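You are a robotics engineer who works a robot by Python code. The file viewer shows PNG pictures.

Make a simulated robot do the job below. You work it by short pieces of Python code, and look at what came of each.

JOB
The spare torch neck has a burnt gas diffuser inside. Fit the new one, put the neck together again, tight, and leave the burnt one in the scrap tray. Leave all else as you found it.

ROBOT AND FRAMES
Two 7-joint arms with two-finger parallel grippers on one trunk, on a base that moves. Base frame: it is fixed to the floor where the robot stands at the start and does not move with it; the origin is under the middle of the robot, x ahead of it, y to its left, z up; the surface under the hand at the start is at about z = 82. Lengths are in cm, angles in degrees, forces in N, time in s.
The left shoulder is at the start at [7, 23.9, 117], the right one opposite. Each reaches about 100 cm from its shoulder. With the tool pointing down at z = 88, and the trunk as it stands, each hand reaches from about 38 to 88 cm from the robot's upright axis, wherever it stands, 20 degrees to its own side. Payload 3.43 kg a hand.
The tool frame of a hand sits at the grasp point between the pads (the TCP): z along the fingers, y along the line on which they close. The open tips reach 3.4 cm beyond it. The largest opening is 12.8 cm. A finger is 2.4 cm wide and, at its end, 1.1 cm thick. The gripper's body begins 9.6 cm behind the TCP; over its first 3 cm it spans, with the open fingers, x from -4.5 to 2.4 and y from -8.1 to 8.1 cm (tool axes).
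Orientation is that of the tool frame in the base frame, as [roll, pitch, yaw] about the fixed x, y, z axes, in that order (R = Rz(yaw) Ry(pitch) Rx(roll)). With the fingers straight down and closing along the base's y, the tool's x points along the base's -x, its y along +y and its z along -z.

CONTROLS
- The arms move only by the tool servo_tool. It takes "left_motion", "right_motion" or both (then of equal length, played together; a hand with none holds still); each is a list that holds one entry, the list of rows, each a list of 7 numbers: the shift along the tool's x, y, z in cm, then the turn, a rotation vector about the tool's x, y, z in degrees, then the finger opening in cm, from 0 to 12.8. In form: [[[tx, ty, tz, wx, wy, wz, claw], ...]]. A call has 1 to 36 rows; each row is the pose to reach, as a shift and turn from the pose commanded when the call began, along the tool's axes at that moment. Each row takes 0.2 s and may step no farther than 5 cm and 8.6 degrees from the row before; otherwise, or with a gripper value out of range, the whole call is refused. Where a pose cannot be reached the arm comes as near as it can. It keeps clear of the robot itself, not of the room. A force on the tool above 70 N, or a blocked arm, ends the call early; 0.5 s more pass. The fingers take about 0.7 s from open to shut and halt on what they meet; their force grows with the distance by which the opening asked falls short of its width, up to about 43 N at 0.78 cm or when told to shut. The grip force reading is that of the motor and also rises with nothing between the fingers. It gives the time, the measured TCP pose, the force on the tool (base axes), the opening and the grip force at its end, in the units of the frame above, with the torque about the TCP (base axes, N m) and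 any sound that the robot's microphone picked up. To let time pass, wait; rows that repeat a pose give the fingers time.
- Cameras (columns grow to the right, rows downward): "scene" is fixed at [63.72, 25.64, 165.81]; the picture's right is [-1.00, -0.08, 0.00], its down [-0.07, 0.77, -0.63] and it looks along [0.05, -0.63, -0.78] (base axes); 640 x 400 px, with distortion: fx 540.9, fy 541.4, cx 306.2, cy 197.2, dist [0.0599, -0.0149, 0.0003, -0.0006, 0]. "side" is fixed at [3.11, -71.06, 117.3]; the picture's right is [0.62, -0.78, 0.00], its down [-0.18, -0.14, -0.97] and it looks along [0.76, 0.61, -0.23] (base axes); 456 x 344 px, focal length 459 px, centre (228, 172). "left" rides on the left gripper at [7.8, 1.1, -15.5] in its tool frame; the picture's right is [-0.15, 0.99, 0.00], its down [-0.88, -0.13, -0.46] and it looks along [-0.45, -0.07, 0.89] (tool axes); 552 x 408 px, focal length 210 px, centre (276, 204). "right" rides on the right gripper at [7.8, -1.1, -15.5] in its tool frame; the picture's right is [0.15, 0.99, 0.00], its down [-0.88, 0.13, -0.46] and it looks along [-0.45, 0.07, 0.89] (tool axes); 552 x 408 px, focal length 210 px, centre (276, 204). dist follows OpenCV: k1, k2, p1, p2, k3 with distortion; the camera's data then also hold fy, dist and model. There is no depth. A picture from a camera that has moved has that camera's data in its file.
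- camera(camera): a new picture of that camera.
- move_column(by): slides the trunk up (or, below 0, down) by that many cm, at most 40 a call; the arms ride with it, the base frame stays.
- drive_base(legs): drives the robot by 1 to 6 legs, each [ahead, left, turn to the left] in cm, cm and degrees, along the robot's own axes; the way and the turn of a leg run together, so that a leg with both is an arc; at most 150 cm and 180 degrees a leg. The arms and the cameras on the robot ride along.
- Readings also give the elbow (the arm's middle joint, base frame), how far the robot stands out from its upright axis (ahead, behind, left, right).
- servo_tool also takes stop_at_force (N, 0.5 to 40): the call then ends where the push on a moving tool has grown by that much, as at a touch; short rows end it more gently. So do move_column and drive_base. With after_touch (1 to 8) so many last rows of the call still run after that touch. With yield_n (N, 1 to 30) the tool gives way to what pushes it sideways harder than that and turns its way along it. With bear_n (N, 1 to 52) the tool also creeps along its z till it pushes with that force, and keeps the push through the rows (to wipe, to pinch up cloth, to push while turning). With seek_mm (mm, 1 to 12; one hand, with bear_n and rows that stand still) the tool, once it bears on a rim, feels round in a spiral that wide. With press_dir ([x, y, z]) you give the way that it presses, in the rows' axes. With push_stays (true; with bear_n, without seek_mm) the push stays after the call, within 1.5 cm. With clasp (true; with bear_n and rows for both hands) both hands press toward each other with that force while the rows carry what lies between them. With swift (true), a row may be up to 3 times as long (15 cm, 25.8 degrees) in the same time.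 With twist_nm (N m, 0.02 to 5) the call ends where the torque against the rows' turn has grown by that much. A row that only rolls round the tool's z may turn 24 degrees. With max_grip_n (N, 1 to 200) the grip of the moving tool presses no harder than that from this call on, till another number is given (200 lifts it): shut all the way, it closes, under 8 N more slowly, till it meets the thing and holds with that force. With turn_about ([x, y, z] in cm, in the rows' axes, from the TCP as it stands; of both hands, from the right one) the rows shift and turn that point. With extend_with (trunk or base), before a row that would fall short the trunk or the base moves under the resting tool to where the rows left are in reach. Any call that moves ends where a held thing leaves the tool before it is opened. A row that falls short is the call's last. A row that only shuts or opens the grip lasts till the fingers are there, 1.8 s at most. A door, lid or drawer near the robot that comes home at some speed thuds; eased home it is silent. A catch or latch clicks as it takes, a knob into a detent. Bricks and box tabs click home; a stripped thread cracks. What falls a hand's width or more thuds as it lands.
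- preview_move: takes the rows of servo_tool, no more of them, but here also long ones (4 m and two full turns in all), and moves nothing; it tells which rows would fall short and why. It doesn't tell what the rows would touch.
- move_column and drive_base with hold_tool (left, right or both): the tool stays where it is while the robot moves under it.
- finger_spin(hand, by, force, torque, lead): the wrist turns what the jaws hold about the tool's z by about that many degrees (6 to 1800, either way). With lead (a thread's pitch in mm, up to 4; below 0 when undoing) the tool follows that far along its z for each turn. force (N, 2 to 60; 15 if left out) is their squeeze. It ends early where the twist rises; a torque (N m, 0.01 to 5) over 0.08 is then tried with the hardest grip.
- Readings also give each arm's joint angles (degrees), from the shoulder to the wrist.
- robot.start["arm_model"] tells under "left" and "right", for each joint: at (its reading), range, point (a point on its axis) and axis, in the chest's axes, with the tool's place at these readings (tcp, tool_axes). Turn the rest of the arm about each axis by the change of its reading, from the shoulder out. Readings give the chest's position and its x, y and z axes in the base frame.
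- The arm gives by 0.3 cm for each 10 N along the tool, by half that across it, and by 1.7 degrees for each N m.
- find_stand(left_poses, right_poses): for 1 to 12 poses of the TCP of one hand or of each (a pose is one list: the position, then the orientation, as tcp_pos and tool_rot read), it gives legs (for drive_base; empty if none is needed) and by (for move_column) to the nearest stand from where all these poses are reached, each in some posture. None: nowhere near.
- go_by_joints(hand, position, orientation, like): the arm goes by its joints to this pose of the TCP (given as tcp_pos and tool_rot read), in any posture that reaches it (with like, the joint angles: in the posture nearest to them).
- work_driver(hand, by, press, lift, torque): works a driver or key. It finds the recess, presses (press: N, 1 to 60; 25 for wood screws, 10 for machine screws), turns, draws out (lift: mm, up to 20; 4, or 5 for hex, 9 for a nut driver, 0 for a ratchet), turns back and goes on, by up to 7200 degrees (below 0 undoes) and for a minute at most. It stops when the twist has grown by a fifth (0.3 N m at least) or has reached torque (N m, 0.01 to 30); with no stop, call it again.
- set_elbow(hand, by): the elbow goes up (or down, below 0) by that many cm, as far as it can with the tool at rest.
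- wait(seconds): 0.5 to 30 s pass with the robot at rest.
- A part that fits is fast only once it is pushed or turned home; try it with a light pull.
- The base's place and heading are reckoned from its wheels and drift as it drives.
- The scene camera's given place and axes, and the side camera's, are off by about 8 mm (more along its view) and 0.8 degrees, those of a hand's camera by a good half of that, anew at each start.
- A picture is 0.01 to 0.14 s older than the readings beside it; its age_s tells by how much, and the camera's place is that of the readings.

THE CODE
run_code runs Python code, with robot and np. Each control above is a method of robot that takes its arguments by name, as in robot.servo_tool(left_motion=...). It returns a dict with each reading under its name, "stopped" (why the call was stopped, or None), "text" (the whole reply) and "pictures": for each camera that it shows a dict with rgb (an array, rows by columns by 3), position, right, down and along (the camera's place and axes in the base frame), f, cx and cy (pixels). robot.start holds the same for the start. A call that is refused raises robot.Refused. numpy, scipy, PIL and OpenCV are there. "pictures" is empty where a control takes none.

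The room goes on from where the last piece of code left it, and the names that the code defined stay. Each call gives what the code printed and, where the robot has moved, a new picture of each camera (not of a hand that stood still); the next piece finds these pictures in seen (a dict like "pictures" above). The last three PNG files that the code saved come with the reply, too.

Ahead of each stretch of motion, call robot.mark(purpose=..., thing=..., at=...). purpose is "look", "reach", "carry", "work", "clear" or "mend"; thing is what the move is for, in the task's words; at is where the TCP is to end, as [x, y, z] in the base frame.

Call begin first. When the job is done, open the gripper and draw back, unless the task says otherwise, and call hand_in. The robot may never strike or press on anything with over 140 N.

Request:
begin()

```text
The code runs in /workdir/runs/start0.
clock: 0.0
left_tcp_pos: [51.94, 5.54, 119.6]
left_tool_rot: [-180.0, 0.0, -179.9]
left_ft_force: [1.0, 0.2, -0.5]
left_wrist_torque: [0.0, 0.03, 0.0]
left_opening: 12.81
left_finger_force: 0.0
left_joint angles: [110.5, 21.9, -75.5, 99.5, -66.7, 107.5, -96.2]
left_elbow: [45.12, 37.06, 132.41]
right_tcp_pos: [45.57, -39.43, 111.64]
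right_tool_rot: [180.0, -0.1, 180.0]
right_ft_force: [0.5, 0.2, 0.2]
right_wrist_torque: [-0.01, -0.03, -0.03]
right_opening: 12.77
right_finger_force: 0.1
right_joint angles: [-16.3, 126.7, 23.4, 119.2, -57.4, 76.1, -142.0]
right_elbow: [17.3, -57.31, 141.48]
trunk travel left (down, up): [-65.0, 29.0]
robot x, y, heading: [0.09, 0.27, 0.0]
stands out: [56.6, 29.9, 44.0, 66.5]
chest position: [0.49, -0.22, 116.98]
chest axes: [[1.0, 0.0, -0.0035], [0.0, 1.0, 0.0012], [0.0035, -0.0012, 1.0]]
at 0 s; pictures: scene, right, left, side
```

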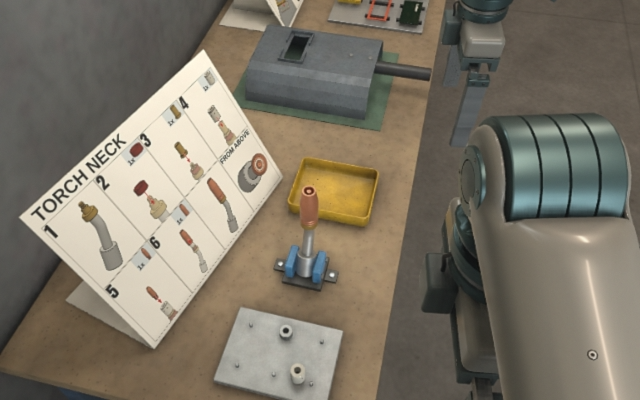

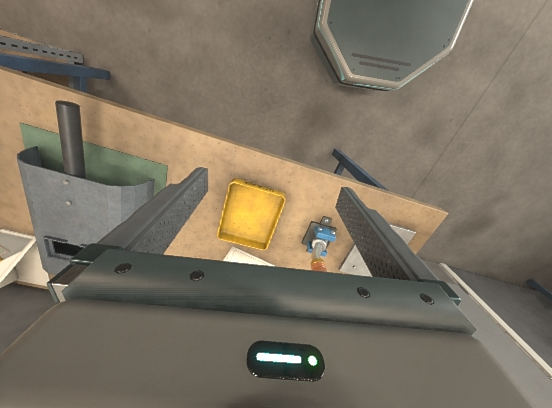

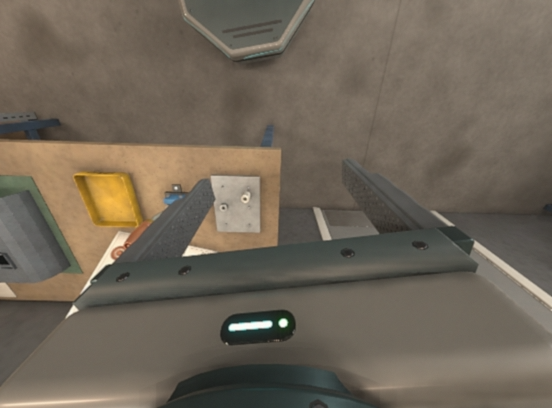

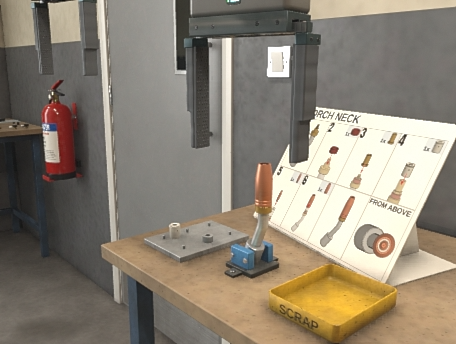

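```python
from PIL import Image
import cv2
P=robot.start["pictures"]
for k,v in P.items():
    print(k,{a:(np.round(b,4).tolist() if a!='rgb' and not isinstance(b,str) else (b if isinstance(b,str) else b.shape)) for a,b in v.items()})
print(robot.start.keys())
print(robot.start["arm_model"])
def crop(pic,x0,y0,x1,y1,s,name):
    im=Image.fromarray(pic['rgb'] if isinstance(pic,dict) else pic).crop((x0,y0,x1,y1))
    im=im.resize((int((x1-x0)*s),int((y1-y0)*s)),Image.BICUBIC); im.save(name); return im
crop(P['scene'],10,40,300,360,4,'a.png')
crop(P['scene'],200,150,400,400,5,'b.png')
crop(P['side'],130,90,456,344,4,'c.png')
```

```text
scene {'position': [63.72, 25.64, 165.81], 'right': [-0.9964, -0.0842, 0.0], 'down': [-0.0654, 0.7738, -0.6301], 'along': [0.0531, -0.6278, -0.7765], 'f': 540.9, 'cx': 306.2, 'cy': 197.2, 'fy': 541.4, 'dist': [0.0599, -0.0149, 0.0003, -0.0006, 0.0], 'model': 'radial', 'age_s': 0.06, 'rgb': (400, 640, 3)}
right {'position': [37.8, -40.4, 127.12], 'right': [-0.1462, 0.9892, 0.0004], 'down': [0.881, 0.13, 0.4549], 'along': [0.4499, 0.0669, -0.8906], 'f': 210.2, 'cx': 276.0, 'cy': 204.0, 'age_s': 0.079, 'rgb': (408, 552, 3)}
left {'position': [44.14, 6.79, 135.21], 'right': [0.1441, 0.9895, 0.0007], 'down': [0.8807, -0.1286, 0.456], 'along': [0.4514, -0.0651, -0.8899], 'f': 210.2, 'cx': 276.0, 'cy': 204.0, 'age_s': 0.093, 'rgb': (408, 552, 3)}
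side {'position': [3.11, -71.06, 117.3], 'right': [0.6228, -0.7824, 0.0], 'down': [-0.1761, -0.1402, -0.9743], 'along': [0.7623, 0.6068, -0.2251], 'f': 459.4, 'cx': 228.0, 'cy': 172.0, 'age_s': 0.063, 'rgb': (344, 456, 3)}
dict_keys(['stopped', 'text', 'clock', 'left_tcp_pos', 'left_tool_rot', 'left_ft_force', 'left_wrist_torque', 'left_opening', 'left_finger_force', 'left_joint angles', 'left_elbow', 'right_tcp_pos', 'right_tool_rot', 'right_ft_force', 'right_wrist_torque', 'right_opening', 'right_finger_force', 'right_joint angles', 'right_elbow', 'trunk travel left (down, up)', 'robot x, y, heading', 'stands out', 'chest position', 'chest axes', 'pictures', 'arm_model'])
{'left': {'at': [110.48, 21.89, -75.49, 99.53, -66.68, 107.54, -96.18], 'range': [[-66.0, 170.0], [-23.0, 147.0], [-147.0, 147.0], [2.0, 144.0], [-164.0, 164.0], [-115.0, 115.0], [-172.0, 172.0]], 'point': [[6.59, 16.47, 0.04], [6.59, 24.08, 0.03], [17.75, 28.88, 4.24], [44.6, 37.14, 15.24], [48.62, 27.65, 19.76], [50.96, 5.97, 26.71], [50.99, 5.96, 21.21]], 'axis': [[0.0, -1.0, 0.0012], [-0.3532, 0.0011, 0.9355], [-0.8681, -0.3731, -0.3273], [0.4293, -0.2336, -0.8724], [-0.102, 0.9473, -0.3038], [0.994, 0.109, 0.0061], [-0.0064, 0.0019, 1.0]], 'slides': [False, False, False, False, False, False, False], 'tcp': [51.11, 5.93, 3.11], 'tool_axes': [[-1.0, -0.0014, -0.0064], [-0.0014, 1.0, -0.0019], [0.0064, -0.0019, -1.0]]}, 'right': {'at': [-16.31, 126.73, 23.35, 119.18, -57.43, 76.07, -141.99], 'range': [[-66.0, 170.0], [-23.0, 147.0], [-147.0, 147.0], [2.0, 144.0], [-164.0, 164.0], [-115.0, 115.0], [-172.0, 172.0]], 'point': [[6.59, -16.19, 0.08], [6.59, -23.8, 0.09], [8.72, -34.1, 7.48], [16.87, -57.34, 24.9], [27.14, -52.81, 24.07], [44.67, -39.13, 18.65], [44.71, -39.14, 13.15]], 'axis': [[0.0, -1.0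, 0.0012], [-0.9607, 0.0003, 0.2775], [0.1659, -0.8008, 0.5755], [-0.1766, 0.55, 0.8163], [0.7662, 0.5974, -0.2368], [-0.6158, 0.7879, -0.0046], [0.006, -0.0012, -1.0]], 'slides': [False, False, False, False, False, False, False], 'tcp': [44.81, -39.16, -4.95], 'tool_axes': [[-1.0, -0.0001, -0.006], [-0.0001, 1.0, -0.0012], [0.006, -0.0012, -1.0]]}}
at 0 s; pictures: a.png, b.png, c.png
```

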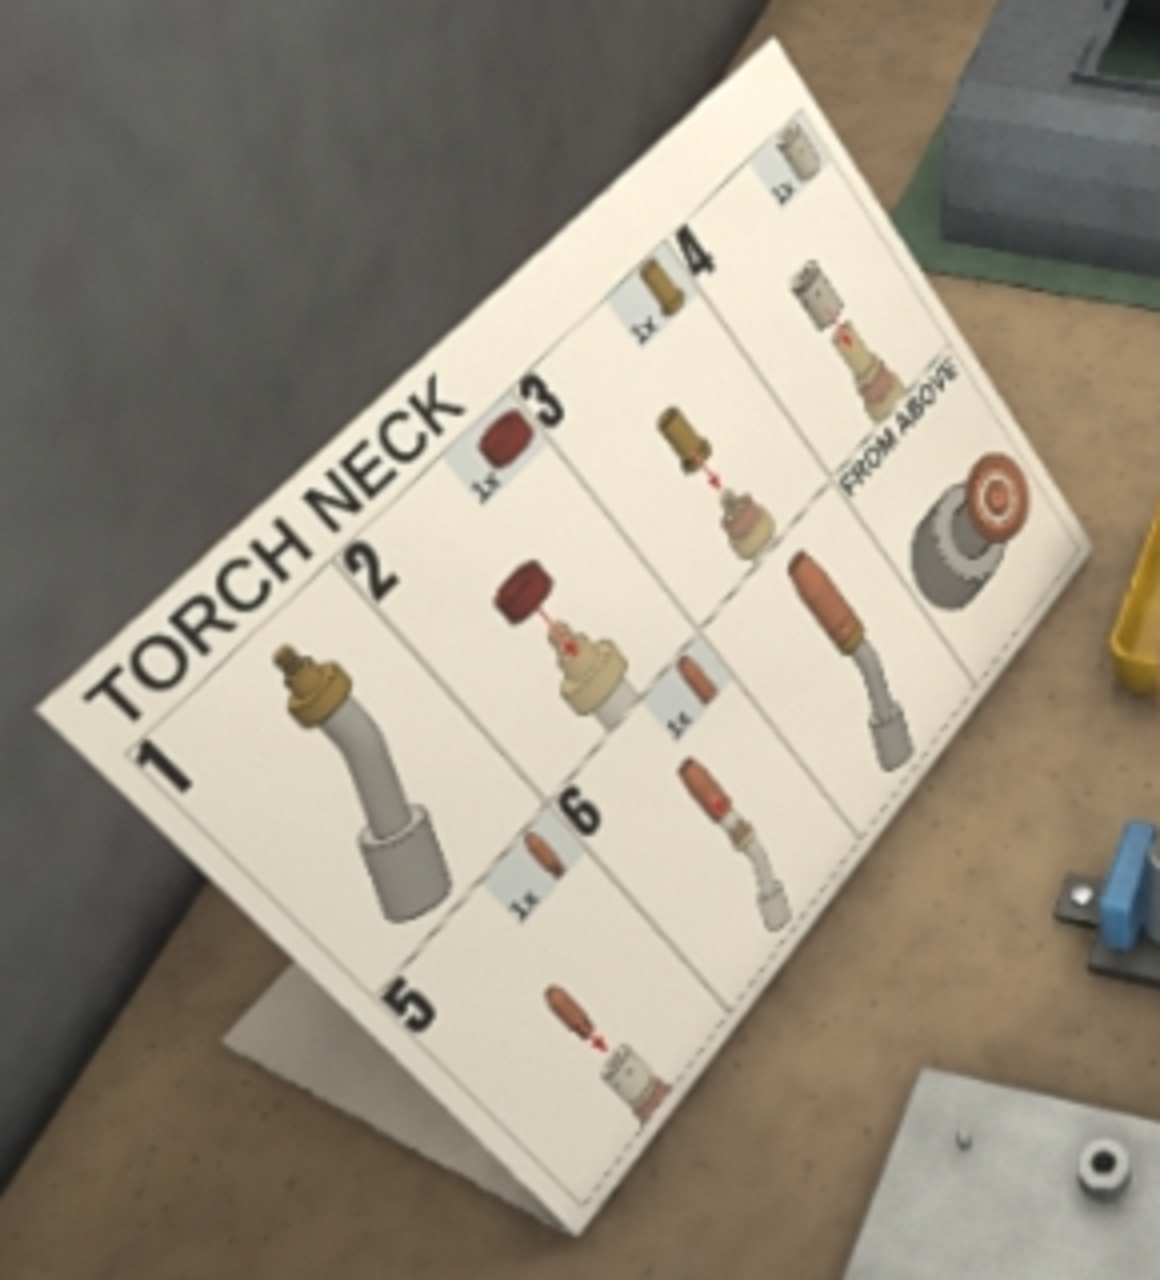

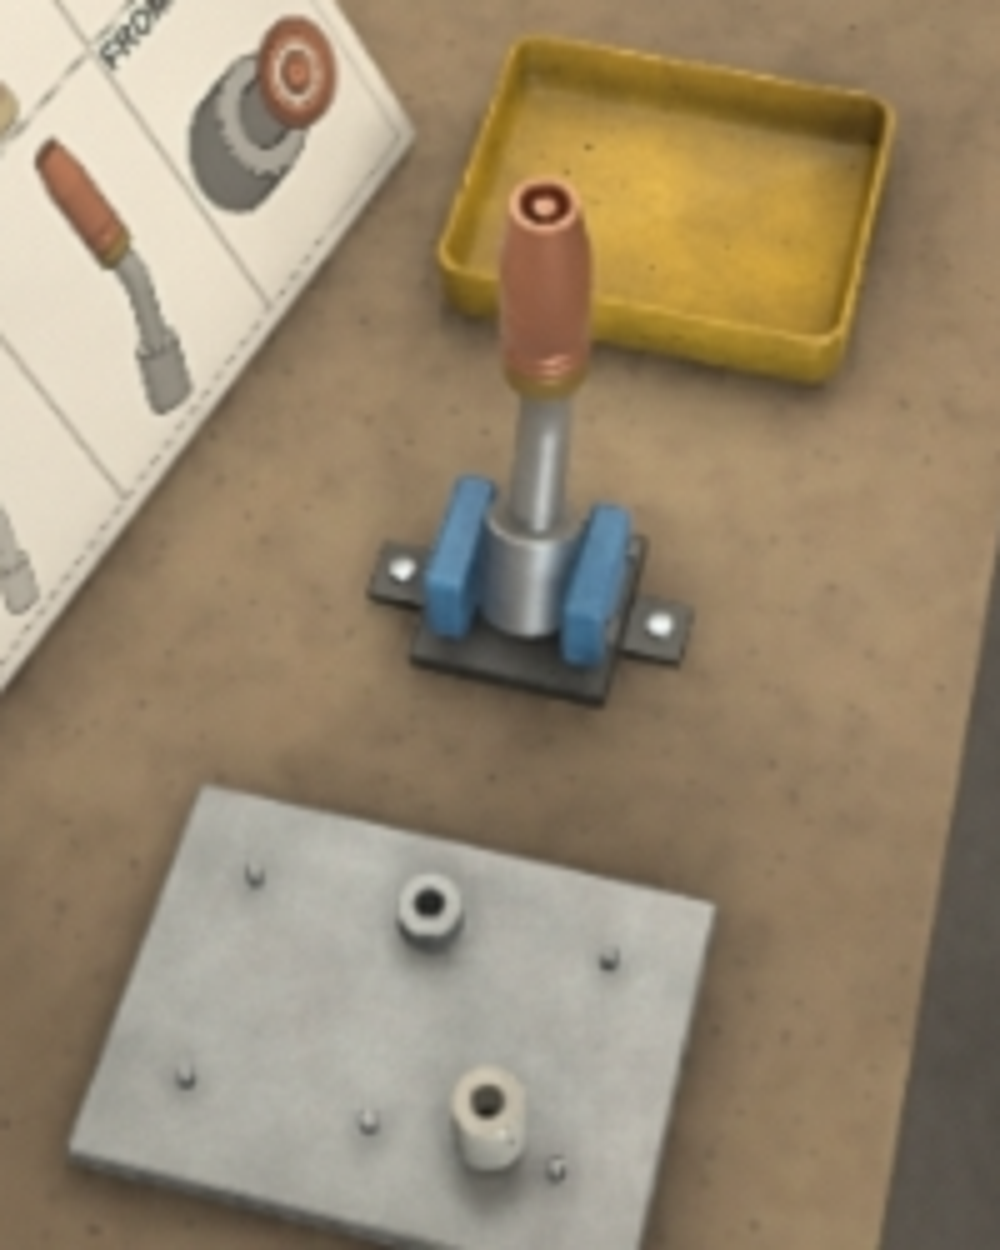

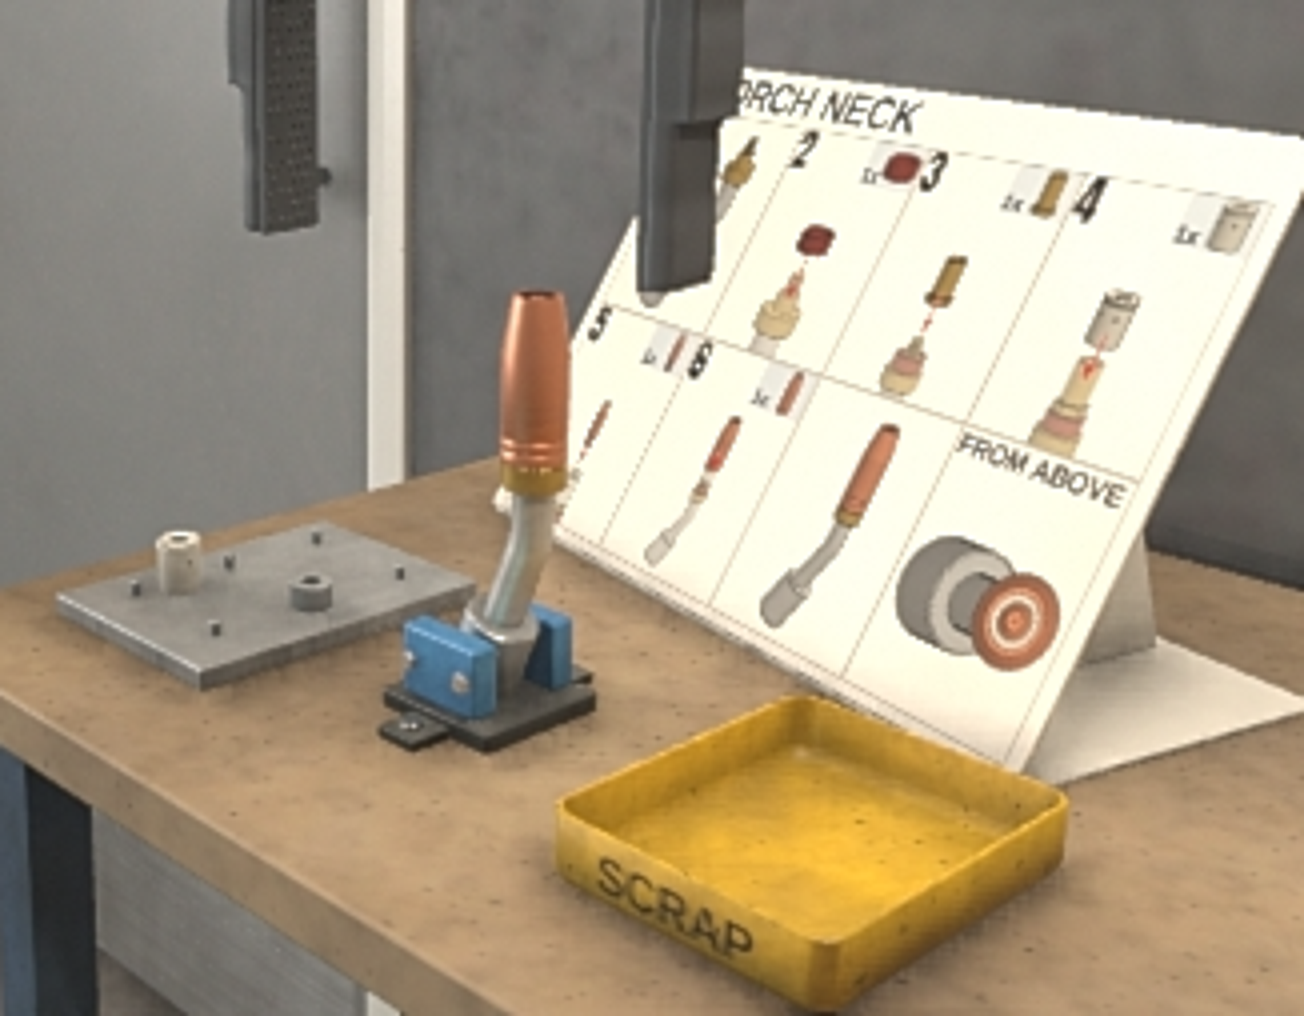

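```python
def avgpic(cam,n=8):
    acc=None
    for i in range(n):
        r=robot.camera(camera=cam); p=r['pictures'][cam]
        acc=p['rgb'].astype(float) if acc is None else acc+p['rgb']
    q=dict(p); q['rgb']=np.clip(acc/n+0.5,0,255).astype(np.uint8); q['flt']=acc/n; return q
def KD(p):
    K=np.array([[p['f'],0,p['cx']],[0,p.get('fy',p['f']),p['cy']],[0,0,1.]]); D=np.array(p.get('dist',[0,0,0,0,0]),float); return K,D
def Rc(p):
    R=np.array([p['right'],p['down'],p['along']],float); U,_,Vt=np.linalg.svd(R); return U@Vt
def ray(p,u,v):
    K,D=KD(p); x=cv2.undistortPoints(np.array([[[u,v]]],float),K,D)[0,0]
    d=Rc(p).T@np.array([x[0],x[1],1.]); return np.array(p['position'],float),d/np.linalg.norm(d)
def proj(p,X):
    K,D=KD(p); X=np.atleast_2d(np.array(X,float)); Y=(X-np.array(p['position']))@Rc(p).T
    return cv2.projectPoints(Y,np.zeros(3),np.zeros(3),K,D)[0][:,0,:].squeeze()
def onz(p,u,v,z):
    o,d=ray(p,u,v); return o+d*(z-o[2])/d[2]
def tri(*obs):
    A=np.zeros((3,3));b=np.zeros(3);rs=[]
    for p,u,v in obs:
        o,d=ray(p,u,v);M=np.eye(3)-np.outer(d,d);A+=M;b+=M@o;rs.append((M,o))
    X=np.linalg.solve(A,b); return X,[round(float(np.linalg.norm(M@(X-o))),2) for M,o in rs]
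S0=avgpic('scene');D0=avgpic('side');L0=avgpic('left');R0=avgpic('right')
np.set_printoptions(precision=2,suppress=True)
src=np.float32([[19,217],[203.5,49.5],[283,177],[154,349]]);W,H=1400,900
M=cv2.getPerspectiveTransform(src,np.float32([[0,0],[W,0],[W,H],[0,H]]))
Image.fromarray(cv2.warpPerspective(S0['rgb'],M,(W,H),flags=cv2.INTER_CUBIC)).save('a.png')
crop(R0,200,170,440,290,6,'b.png'); crop(L0,60,140,300,270,6,'c.png')
print('nozzle top',tri((S0,200+545/5-.5,150+205/5-.5),(D0,130+538/4-.5,90+293/4-.5)))
print('new diff top',tri((S0,200+488/5-.5,150+1100/5-.5),(D0,130+178/4-.5,90+538/4-.5)))
print('socket top',tri((S0,200+430/5-.5,150+903/5-.5),(D0,130+311/4-.5,90+580/4-.5)))
for s,d in [((254,872),(399,570)),((609,955),(215,625)),((185,1073),(317,535)),((368,1118),(229,559)),((556,1165),(136,584))]:
    print('pin',tri((S0,200+s[0]/5-.5,150+s[1]/5-.5),(D0,130+d[0]/4-.5,90+d[1]/4-.5)))
```

```text
nozzle top (array([ 67.76, -27.77, 101.15]), [0.22, 0.22])
new diff top (array([67.55, -5.69, 85.19]), [0.29, 0.29])
socket top (array([ 70.15, -12.57,  83.72]), [0.26, 0.26])
pin (array([ 76.14, -13.6 ,  82.78]), [0.28, 0.28])
pin (array([ 64.18, -11.6 ,  82.93]), [0.33, 0.33])
pin (array([77.29, -6.72, 82.89]), [0.21, 0.21])
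pin (array([71.32, -5.69, 82.95]), [0.28, 0.28])
pin (array([65.39, -4.71, 83.04]), [0.28, 0.28])
at 0 s; pictures: a.png, b.png, c.png
```

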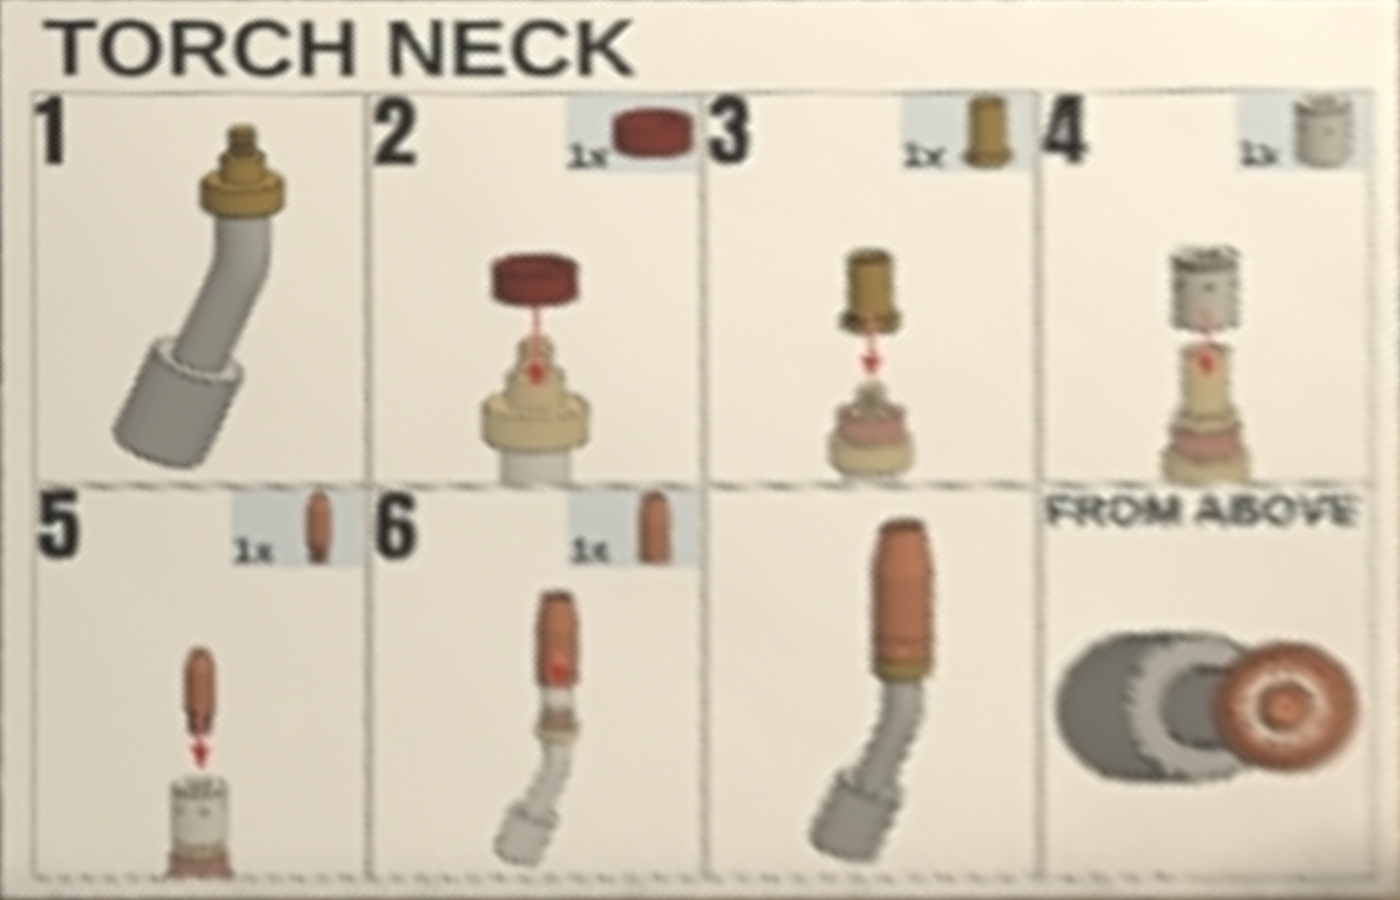

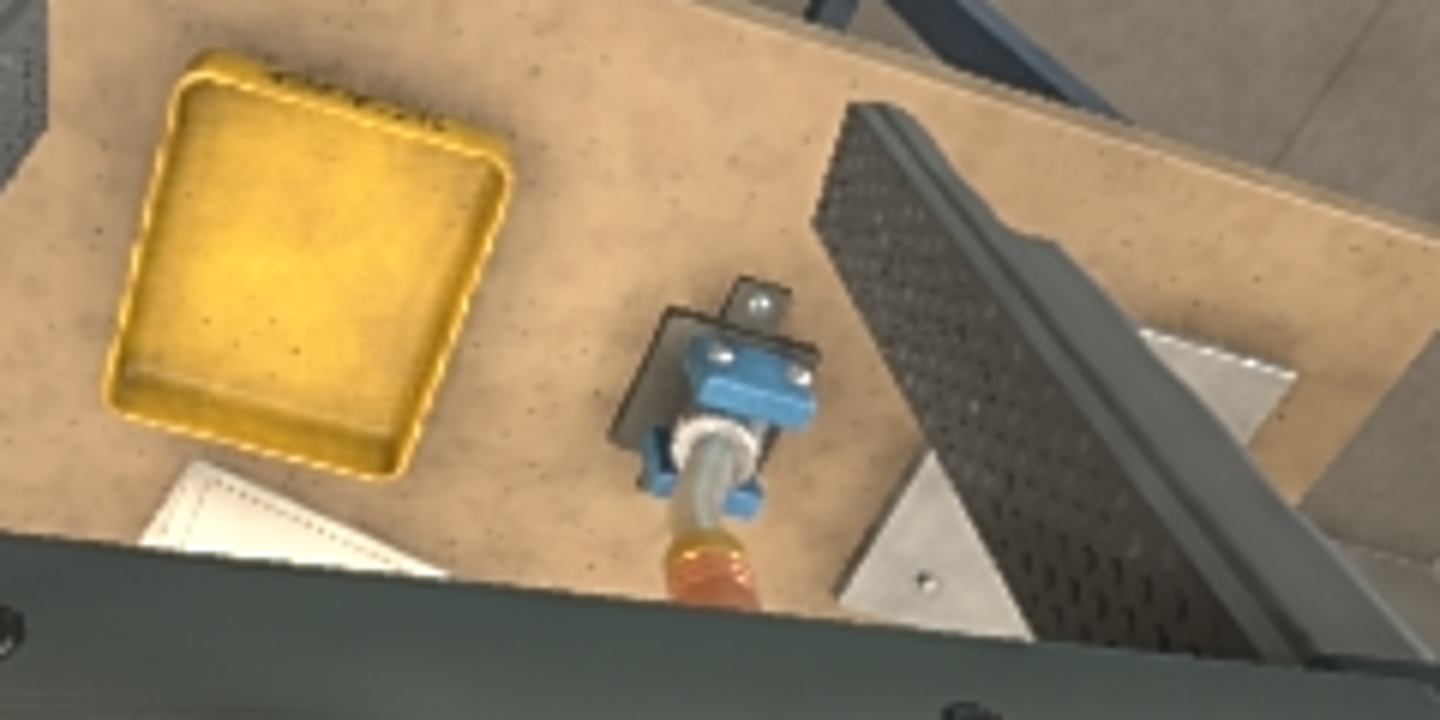

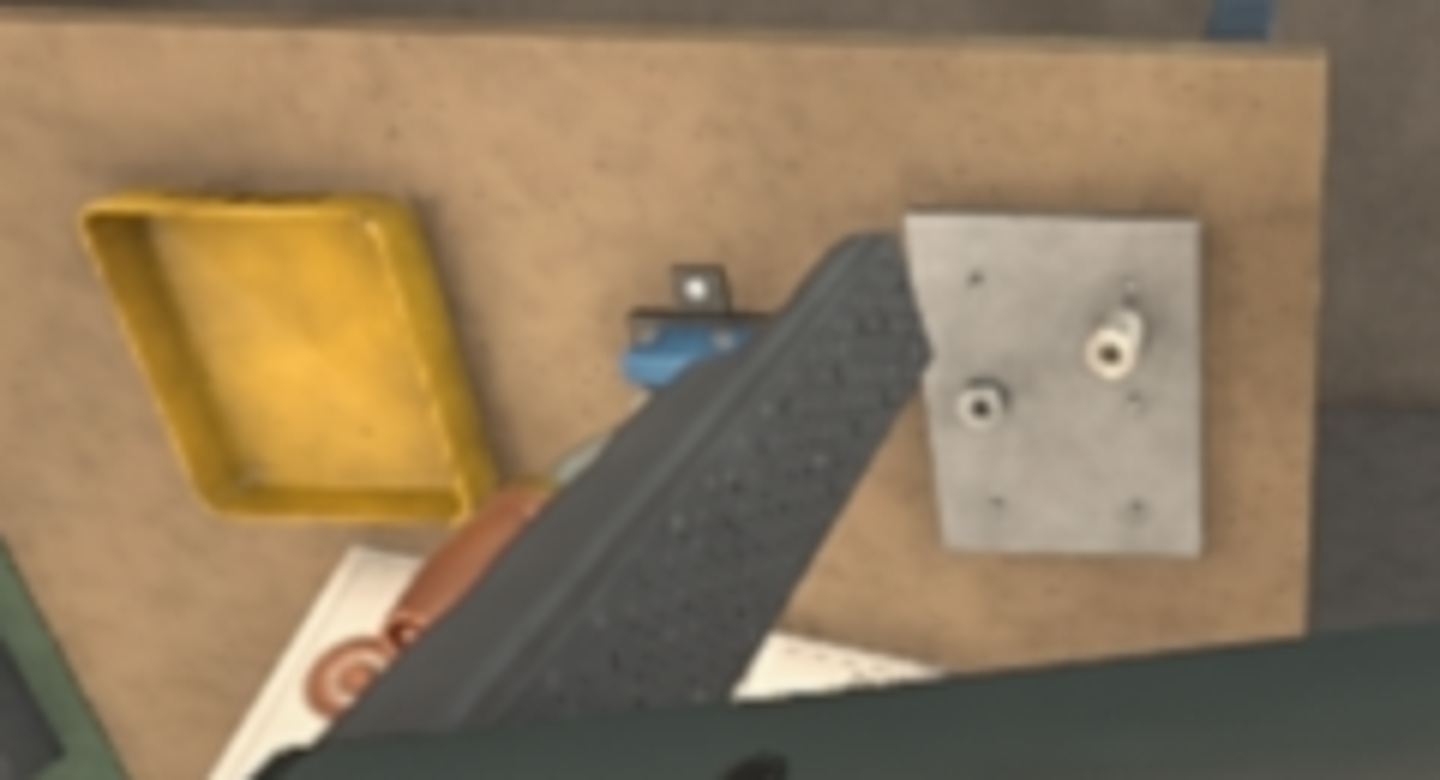

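```python
from scipy.spatial.transform import Rotation as Rot
from PIL import ImageDraw
def pose(r,h='right'):
    return np.array(r[h+'_tcp_pos'],float),Rot.from_euler('xyz',r[h+'_tool_rot'],degrees=True).as_matrix()
def gridcrop(pic,x0,y0,x1,y1,s,pts=None,step=10,gain=1.0,gamma=1.0):
    a=pic['flt'] if 'flt' in pic else pic['rgb'].astype(float)
    a=np.clip(255*(np.clip(a*gain,0,255)/255)**gamma,0,255).astype(np.uint8)
    im=Image.fromarray(a).crop((x0,y0,x1,y1)).resize((int((x1-x0)*s),int((y1-y0)*s)),Image.BICUBIC)
    d=ImageDraw.Draw(im)
    for x in range((x0//step+1)*step,x1,step):
        X=(x-x0+.5)*s; d.line([X,0,X,8],fill=(255,255,0)); d.text((X+2,8),str(x),fill=(255,255,0))
    for y in range((y0//step+1)*step,y1,step):
        Y=(y-y0+.5)*s; d.line([0,Y,8,Y],fill=(255,255,0)); d.text((10,Y-5),str(y),fill=(255,255,0))
    if pts is not None:
        for u,v in np.atleast_2d(pts):
            X=(u-x0+.5)*s;Y=(v-y0+.5)*s; d.ellipse([X-1.5,Y-1.5,X+1.5,Y+1.5],fill=(0,255,0))
    return im
def side_by_side(ims,name):
    W=sum(i.width for i in ims);H=max(i.height for i in ims);o=Image.new('RGB',(W,H));x=0
    for i in ims:o.paste(i,(x,0));x+=i.width
    o.save(name)
def tipcorners(r,h='right'):
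    p,R=pose(r,h);w=r[h+'_opening']/2
    return np.array([p+R@np.array([x,s*(w+t),3.4]) for s in(-1,1) for x in(-1.2,1.2) for t in (0,1.1)])
st=robot.start
tc=tipcorners(st)
side_by_side([gridcrop(S0,430,40,500,160,8,proj(S0,tc),gamma=.7),gridcrop(D0,180,110,320,175,7,proj(D0,tc),gamma=.7)],'a.png')
side_by_side([gridcrop(R0,170,150,230,220,10,proj(R0,tc),gamma=.7),gridcrop(R0,325,170,385,240,10,proj(R0,tc),gamma=.7)],'b.png')
tl=tipcorners(st,'left')
side_by_side([gridcrop(L0,180,160,230,220,10,proj(L0,tl),gamma=.7),gridcrop(L0,325,145,375,205,10,proj(L0,tl),gamma=.7),gridcrop(D0,30,50,110,95,7,proj(D0,tl),gamma=.7)],'c.png')
print(robot.preview_move(right_motion=[[[-22.2,11.6,3,0,0,0,6]]])['text'])
```

```text
every row is in reach
at 0 s; pictures: scene, side, a.png, b.png, c.png
```

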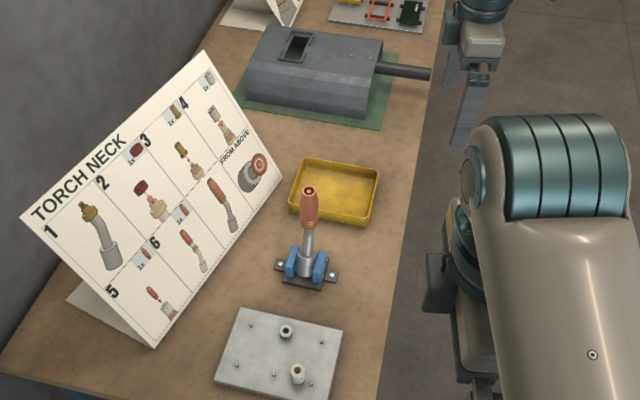

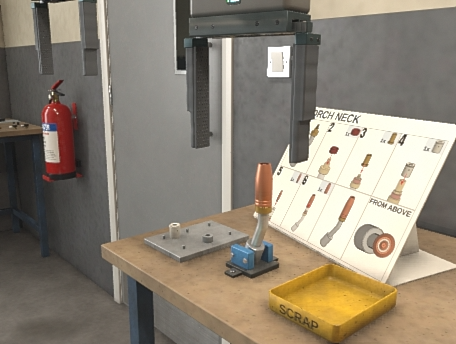

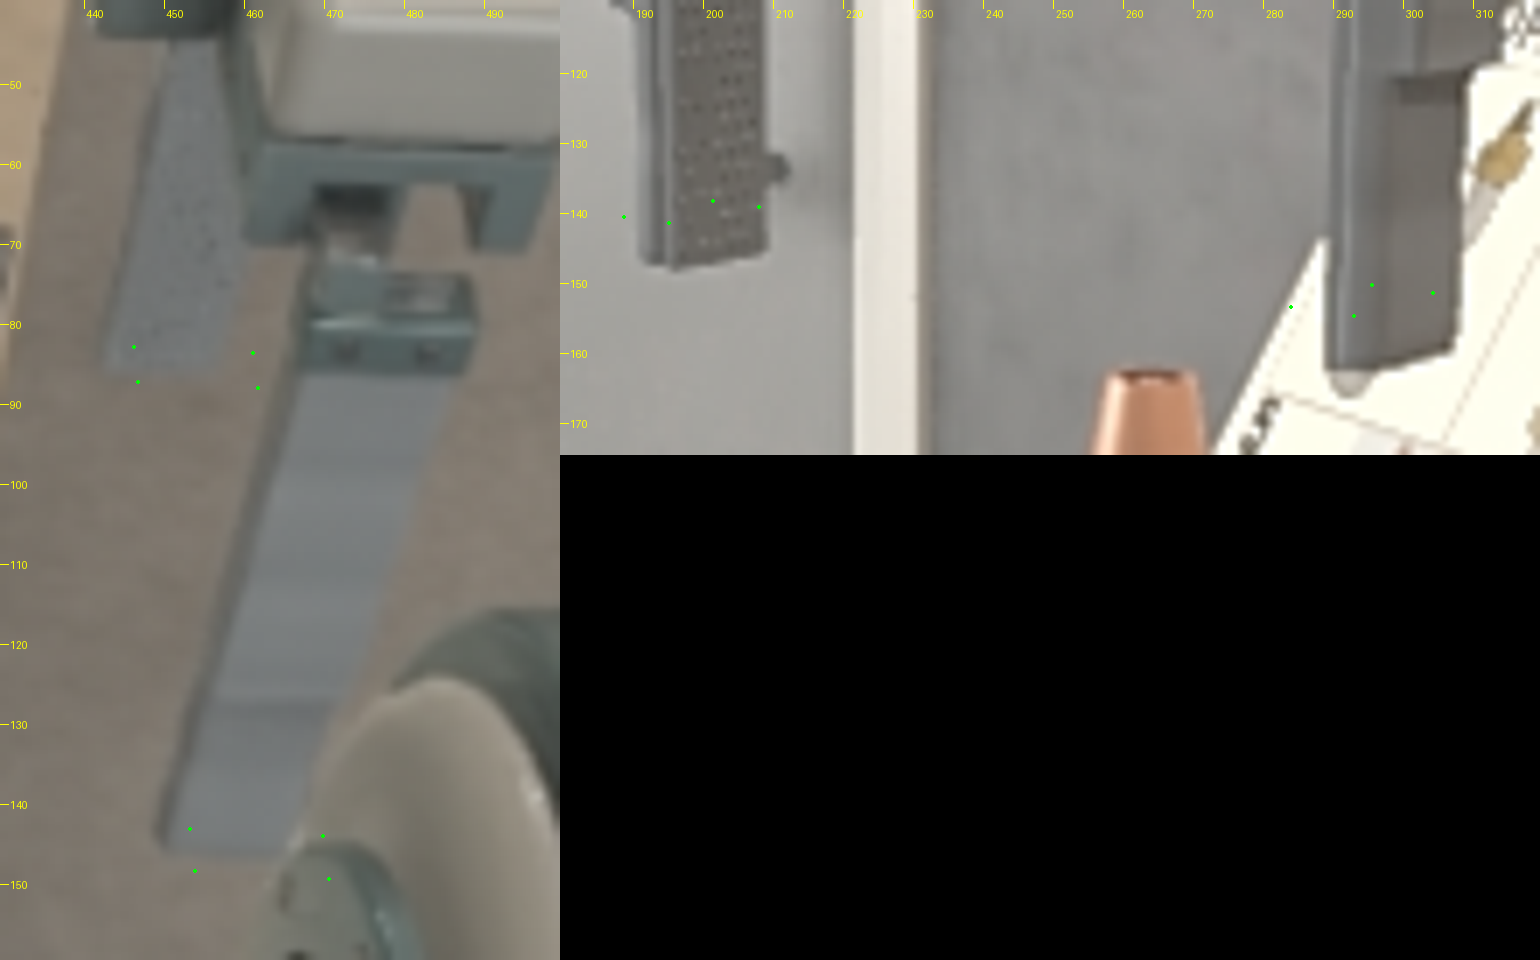

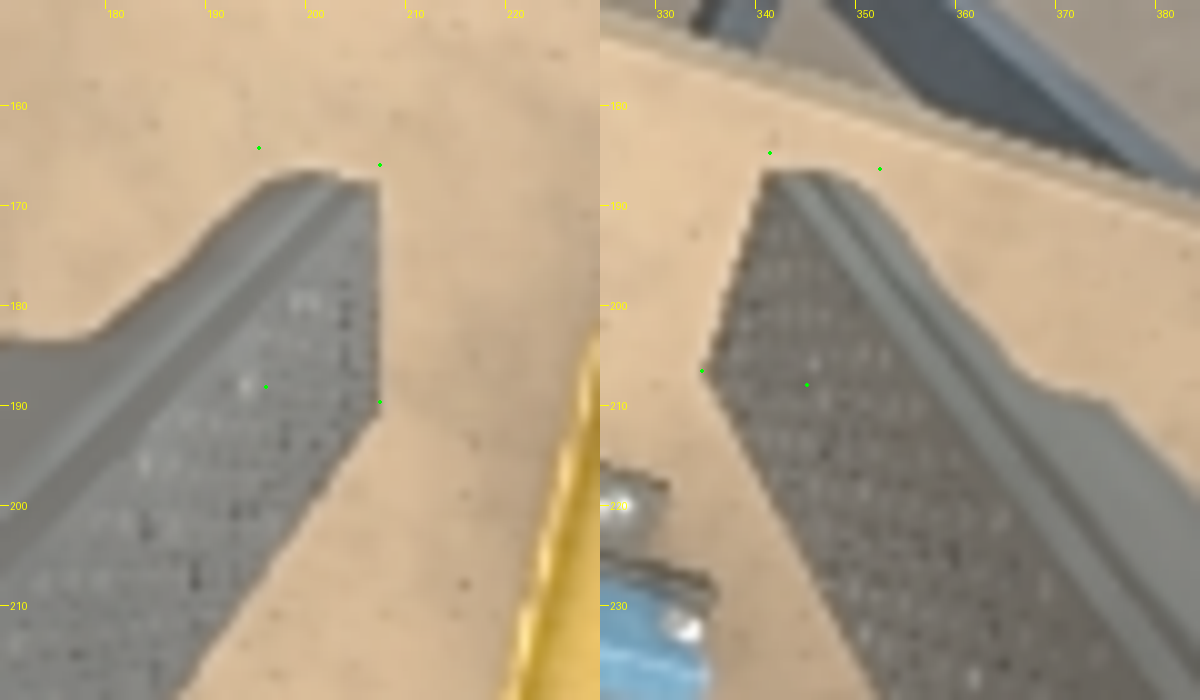

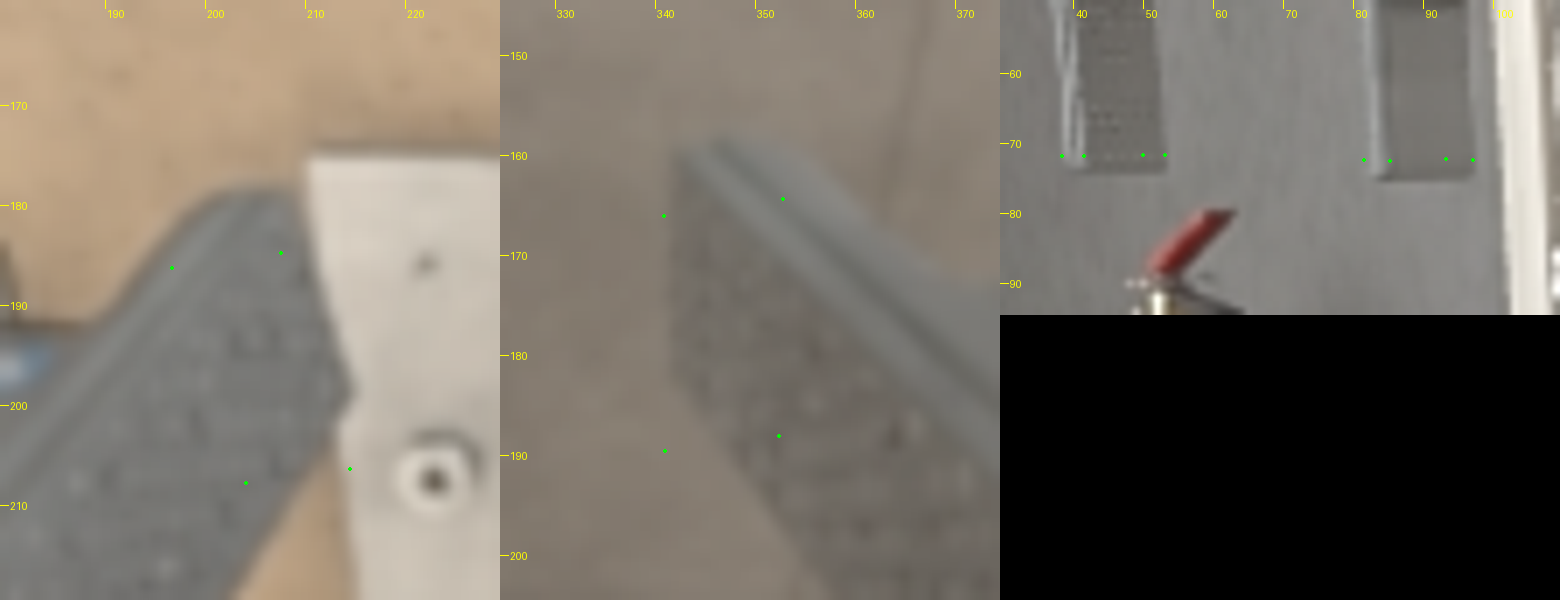

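```python
from scipy.optimize import least_squares
CAMS=['scene','side','right','left']
def toolmount(pic,r,h):
    p,R=pose(r,h); return R.T@(np.array(pic['position'])-p), Rc(pic)@R
MOUNT={'right':toolmount(R0,st,'right'),'left':toolmount(L0,st,'left')}
print(MOUNT)
CAL={c:np.zeros(6) for c in CAMS}
def cam_of(name,pic,r,cal=None):
    c=(cal or CAL)[name]; q={k:v for k,v in pic.items()}
    if name in MOUNT:
        p,R=pose(r,name); t,Rm=MOUNT[name]; pos=p+R@t; Rw=Rm@R.T
    else: pos=np.array(pic['position']); Rw=Rc(pic)
    pos=pos+Rw.T@c[:3]; Rw=Rot.from_rotvec(np.radians(c[3:])).as_matrix()@Rw
    q['position']=pos;q['right'],q['down'],q['along']=Rw; return q
OBS=[]  # (cam,pic,reading,point id or fixed xyz,(u,v),sigma)
def cv(x0,y0,s,X,Y): return (x0+X/s-.5,y0+Y/s-.5)
def add(cam,pic,r,pid,uv,sg=0.5): OBS.append((cam,pic,r,pid,np.array(uv,float),sg))
def tp(r,x,y,z=3.4,h='right'):
    p,R=pose(r,h); return p+R@np.array([x,y,z])
for k,xy in dict(noz=(545,205),new=(488,1100),sock=(430,903),p1=(254,872),p2=(609,955),p3=(185,1073),p4=(368,1118),p5=(556,1165),bolt=(659,623),c1=(204,786),c2=(716,905),c3=(69,1148)).items(): add('scene',S0,st,k,cv(200,150,5,*xy),.7)
for k,xy in dict(noz=(538,293),new=(178,538),sock=(311,580),p1=(399,570),p2=(215,625),p3=(317,535),p4=(229,559),p5=(136,584),bolt=(411,724),c1=(476,583),c2=(200,672),c3=(322,522),c4=(57,597)).items(): add('side',D0,st,k,cv(130,90,4,*xy),.7)
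for k,xy in dict(bolt=(759,302),p1=(925,582),c1=(838,598),c4=(1297,376)).items(): add('right',R0,st,k,cv(200,170,6,*xy),.6)
for k,xy in dict(bolt=(696,288),p2=(976,278),p5=(1131,288),p4=(1135,402),p3=(1136,507),p1=(996,501),sock=(981,407),new=(1110,353),noz=(402,632),c2=(906,213),c4=(1200,221),c3=(1199,554),c1=(945,549)).items(): add('left',L0,st,k,cv(60,140,6,*xy),.6)
w=6.39
for (x,y),uv in {(1.2,-w):(207.3,167.8),(-1.2,-w):(207.4,190.7),(1.2,w):(340.7,186.5),(-1.2,w):(334.7,207.0)}.items(): add('right',R0,st,tp(st,x,y),uv,.5)
for (x,y),uv in {(-1.2,-w):(441.8,85.7),(1.2,-w):(456.5,86.5)}.items(): add('scene',S0,st,tp(st,x,y),uv,.7)
for (x,y),uv in {(1.2,w):(195.6,148),(-1.2,w):(209,145.2),(1.2,-w):(289,162.3)}.items(): add('side',D0,st,tp(st,x,y),uv,.7)
for (x,y),uv in {(1.2,w):(341.8,159.7),(-1.2,w):(341.7,182.7),(-1.2,-w):(215,198.7),(1.2,-w):(208.5,178)}.items(): add('left',L0,st,tp(st,x,y,h='left'),uv,.6)
for (x,y),uv in {(1.2,w):(41,74.2),(-1.2,w):(53.2,74)}.items(): add('side',D0,st,tp(st,x,y,h='left'),uv,.8)
PT={}
def BA(verbose=True):
    ids=sorted({o[3] for o in OBS if isinstance(o[3],str)})
    for i in ids:
        if i not in PT: PT[i]=tri(*[(cam_of(o[0],o[1],o[2]),*o[4]) for o in OBS if isinstance(o[3],str) and o[3]==i])[0]
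    x0=np.concatenate([CAL[c] for c in CAMS]+[PT[i] for i in ids])
    def f(x):
        cal={c:x[6*i:6*i+6] for i,c in enumerate(CAMS)};pts={k:x[24+3*i:27+3*i] for i,k in enumerate(ids)};res=[];cache={}
        for cam,pic,r,pid,uv,sg in OBS:
            key=(id(pic),id(r))
            if key not in cache: cache[key]=cam_of(cam,pic,r,cal)
            res+=list((proj(cache[key],pts[pid] if isinstance(pid,str) else pid)-uv)/sg)
        for c in CAMS:
            s=np.array([.6,.6,1.,.6,.6,.6])*(1 if c in('scene','side') else .55); res+=list(cal[c]/s)
        return np.array(res)
    s=least_squares(f,x0,loss='soft_l1',f_scale=1.5);x=s.x;C=np.linalg.inv(s.jac.T@s.jac);sd=np.sqrt(np.diag(C))
    for i,c in enumerate(CAMS): CAL[c]=x[6*i:6*i+6]; print(c,CAL[c],sd[6*i:6*i+6])
    for i,k in enumerate(ids): PT[k]=x[24+3*i:27+3*i]; print(k,PT[k],sd[24+3*i:27+3*i])
    r=f(x)[:2*len(OBS)].reshape(-1,2);print('rms',np.sqrt((r**2).mean()))
    for o,e in zip(OBS,r):
        if np.abs(e).max()>1.8: print('  out',o[0],o[3],e*o[5])
BA()
```

```text
{'right': (array([  7.8 ,  -0.97, -15.47]), array([[ 0.15,  0.99, -0.  ],
       [-0.88,  0.13, -0.46],
       [-0.45,  0.07,  0.89]])), 'left': (array([  7.8 ,   1.26, -15.61]), array([[-0.15,  0.99, -0.  ],
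       [-0.88, -0.13, -0.46],
       [-0.45, -0.07,  0.89]]))}
scene [ 0.24 -0.01 -0.64  0.19 -0.22 -0.26] [0.48 0.47 0.42 0.29 0.31 0.2 ]
side [ 0.02 -1.17  1.39  0.29  0.3   0.03] [0.23 0.22 0.45 0.23 0.22 0.21]
right [-0.03 -0.17 -0.1   0.16 -0.14 -0.07] [0.09 0.1  0.08 0.25 0.22 0.19]
left [ 0.09  0.56 -0.01  0.31  0.38  0.44] [0.11 0.1  0.09 0.25 0.27 0.2 ]
bolt [ 62.88 -23.99  82.72] [0.18 0.15 0.25]
c1 [ 78.01 -16.36  82.94] [0.25 0.17 0.29]
c2 [ 60.56 -13.3   83.09] [0.18 0.16 0.25]
c3 [80.18 -3.8  83.02] [0.28 0.19 0.33]
c4 [62.89 -0.64 82.93] [0.21 0.19 0.27]
new [67.27 -5.17 85.92] [0.2  0.17 0.26]
noz [ 67.2  -27.29 101.75] [0.16 0.15 0.17]
p1 [ 75.71 -13.04  83.55] [0.24 0.17 0.28]
p2 [ 63.91 -10.98  83.71] [0.19 0.17 0.26]
p3 [76.88 -6.21 83.58] [0.25 0.18 0.31]
p4 [71.01 -5.16 83.69] [0.23 0.18 0.29]
p5 [65.16 -4.14 83.81] [0.2  0.18 0.27]
sock [ 69.81 -12.    84.5 ] [0.21 0.17 0.27]
rms 0.46657028790119726
at 0 s; pictures: none, as the robot has not moved
```

```python
from scipy.spatial.transform import Slerp
def Rdown(yaw): return Rot.from_euler('xyz',[180,0,yaw],degrees=True).as_matrix()
def now(): return robot.camera(camera='side')
def path_rows(r,way,op,h='right',speed=3.0,rspeed=8.0,op_from=None,minrows=3,base=None):
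    """way: list of (pos,R); smooth path through the points, eased at both ends"""
    p0,R0_=base if base is not None else pose(r,h)
    ps=[p0]+[np.array(w_[0],float) for w_ in way];Rs=[R0_]+[w_[1] for w_ in way]
    seg=[max(np.linalg.norm(ps[i+1]-ps[i])/speed,np.degrees(Rot.from_matrix(Rs[i].T@Rs[i+1]).magnitude())/rspeed,1e-3) for i in range(len(way))]
    T=np.concatenate([[0],np.cumsum(seg)]);n=max(minrows,int(np.ceil(T[-1]*1.25)))
    u=np.linspace(0,1,401);v=np.clip(np.minimum(u,1-u)/0.19,0.02,1);s=np.concatenate([[0],np.cumsum((v[1:]+v[:-1])/2)]);s/=s[-1]
    ts=np.clip(np.interp(np.arange(1,n+1)/n,u,s)*T[-1],0,T[-1])
    from scipy.interpolate import PchipInterpolator
    f=PchipInterpolator(T,np.array(ps));sl=Slerp(T,Rot.from_matrix(Rs))
    o0=r[h+'_opening'] if op_from is None else op_from
    rows=[]
    for t in ts:
        o=op if op_from=='same' else o0+(op-o0)*min(1,t/T[-1]*1.2)
        rows.append([*(R0_.T@(f(t)-p0)),*np.degrees(Rot.from_matrix(R0_.T@sl(t).as_matrix()).as_rotvec()),float(np.clip(o,0,12.8))])
    return [[float(x) for x in row] for row in rows]
def show(r,h='right'):
    print('t',r['clock'],'stop',r['stopped'],'pos',r[h+'_tcp_pos'],'rot',r[h+'_tool_rot'],'F',r[h+'_ft_force'],'T',r[h+'_wrist_torque'],'op',r[h+'_opening'],'gf',r[h+'_finger_force'],'j',r[h+'_joint angles'])
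r=now();show(r)
rows=path_rows(r,[([67.2,-27.3,107.0],Rdown(90))],5.0)
print(len(rows),robot.preview_move(right_motion=[rows])['text'])
robot.mark(purpose='reach',thing='nozzle of the spare torch neck',at=[67.2,-27.3,107.0])
r=robot.servo_tool(right_motion=[rows]);print(r['text'])
r1=now();show(r1)
R1=avgpic('right');S1=avgpic('scene');D1=avgpic('side')
print(toolmount(R1,r1,'right'))
c=cam_of('right',R1,r1)
gridcrop(R1,176,40,376,260,5,proj(c,np.array([PT[k] for k in PT]))).save('a.png')
```

```text
Traceback (most recent call last):
  File "code5", line 23, in <module>
    r=now();show(r)
            ~~~~^^^
  File "code5", line 22, in show
    print('t',r['clock'],'stop',r['stopped'],'pos',r[h+'_tcp_pos'],'rot',r[h+'_tool_rot'],'F',r[h+'_ft_force'],'T',r[h+'_wrist_torque'],'op',r[h+'_opening'],'gf',r[h+'_finger_force'],'j',r[h+'_joint angles'])
              ~^^^^^^^^^
KeyError: 'clock'
at 0 s; pictures: none, as the robot has not moved
```

```python
print(r.keys(), r['text'])
r=st
rows=path_rows(r,[([67.2,-27.3,107.0],Rdown(90))],5.0)
print(len(rows),robot.preview_move(right_motion=[rows])['text'])
print(np.array(rows))
print(R0['position'],st['pictures']['right']['position'])
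```

```text
dict_keys(['stopped', 'text', 'taken', 'pictures']) taken
15 every row is in reach
[[ -0.31   0.18   0.07  -0.    -0.     1.3   12.63]
 [ -1.25   0.7    0.27  -0.    -0.     5.2   12.23]
 [ -2.81   1.57   0.6   -0.01  -0.01  11.67  11.56]
 [ -4.59   2.57   0.98  -0.02  -0.02  19.08  10.79]
 [ -6.37   3.57   1.35  -0.02  -0.02  26.48  10.03]
 [ -8.15   4.57   1.73  -0.03  -0.03  33.89   9.26]
 [ -9.93   5.57   2.11  -0.04  -0.04  41.3    8.49]
 [-11.71   6.56   2.49  -0.04  -0.04  48.7    7.72]
 [-13.49   7.56   2.87  -0.05  -0.05  56.11   6.96]
 [-15.27   8.56   3.25  -0.06  -0.06  63.52   6.19]
 [-17.05   9.56   3.63  -0.06  -0.06  70.92   5.42]
 [-18.83  10.56   4.01  -0.07  -0.07  78.33   5.  ]
 [-20.39  11.43   4.34  -0.07  -0.07  84.8    5.  ]
 [-21.32  11.95   4.54  -0.08  -0.08  88.7    5.  ]
 [-21.64  12.13   4.6   -0.08  -0.08  90.     5.  ]]
[ 37.8  -40.4  127.12] [ 37.8  -40.4  127.12]
at 0 s; pictures: scene, side
```

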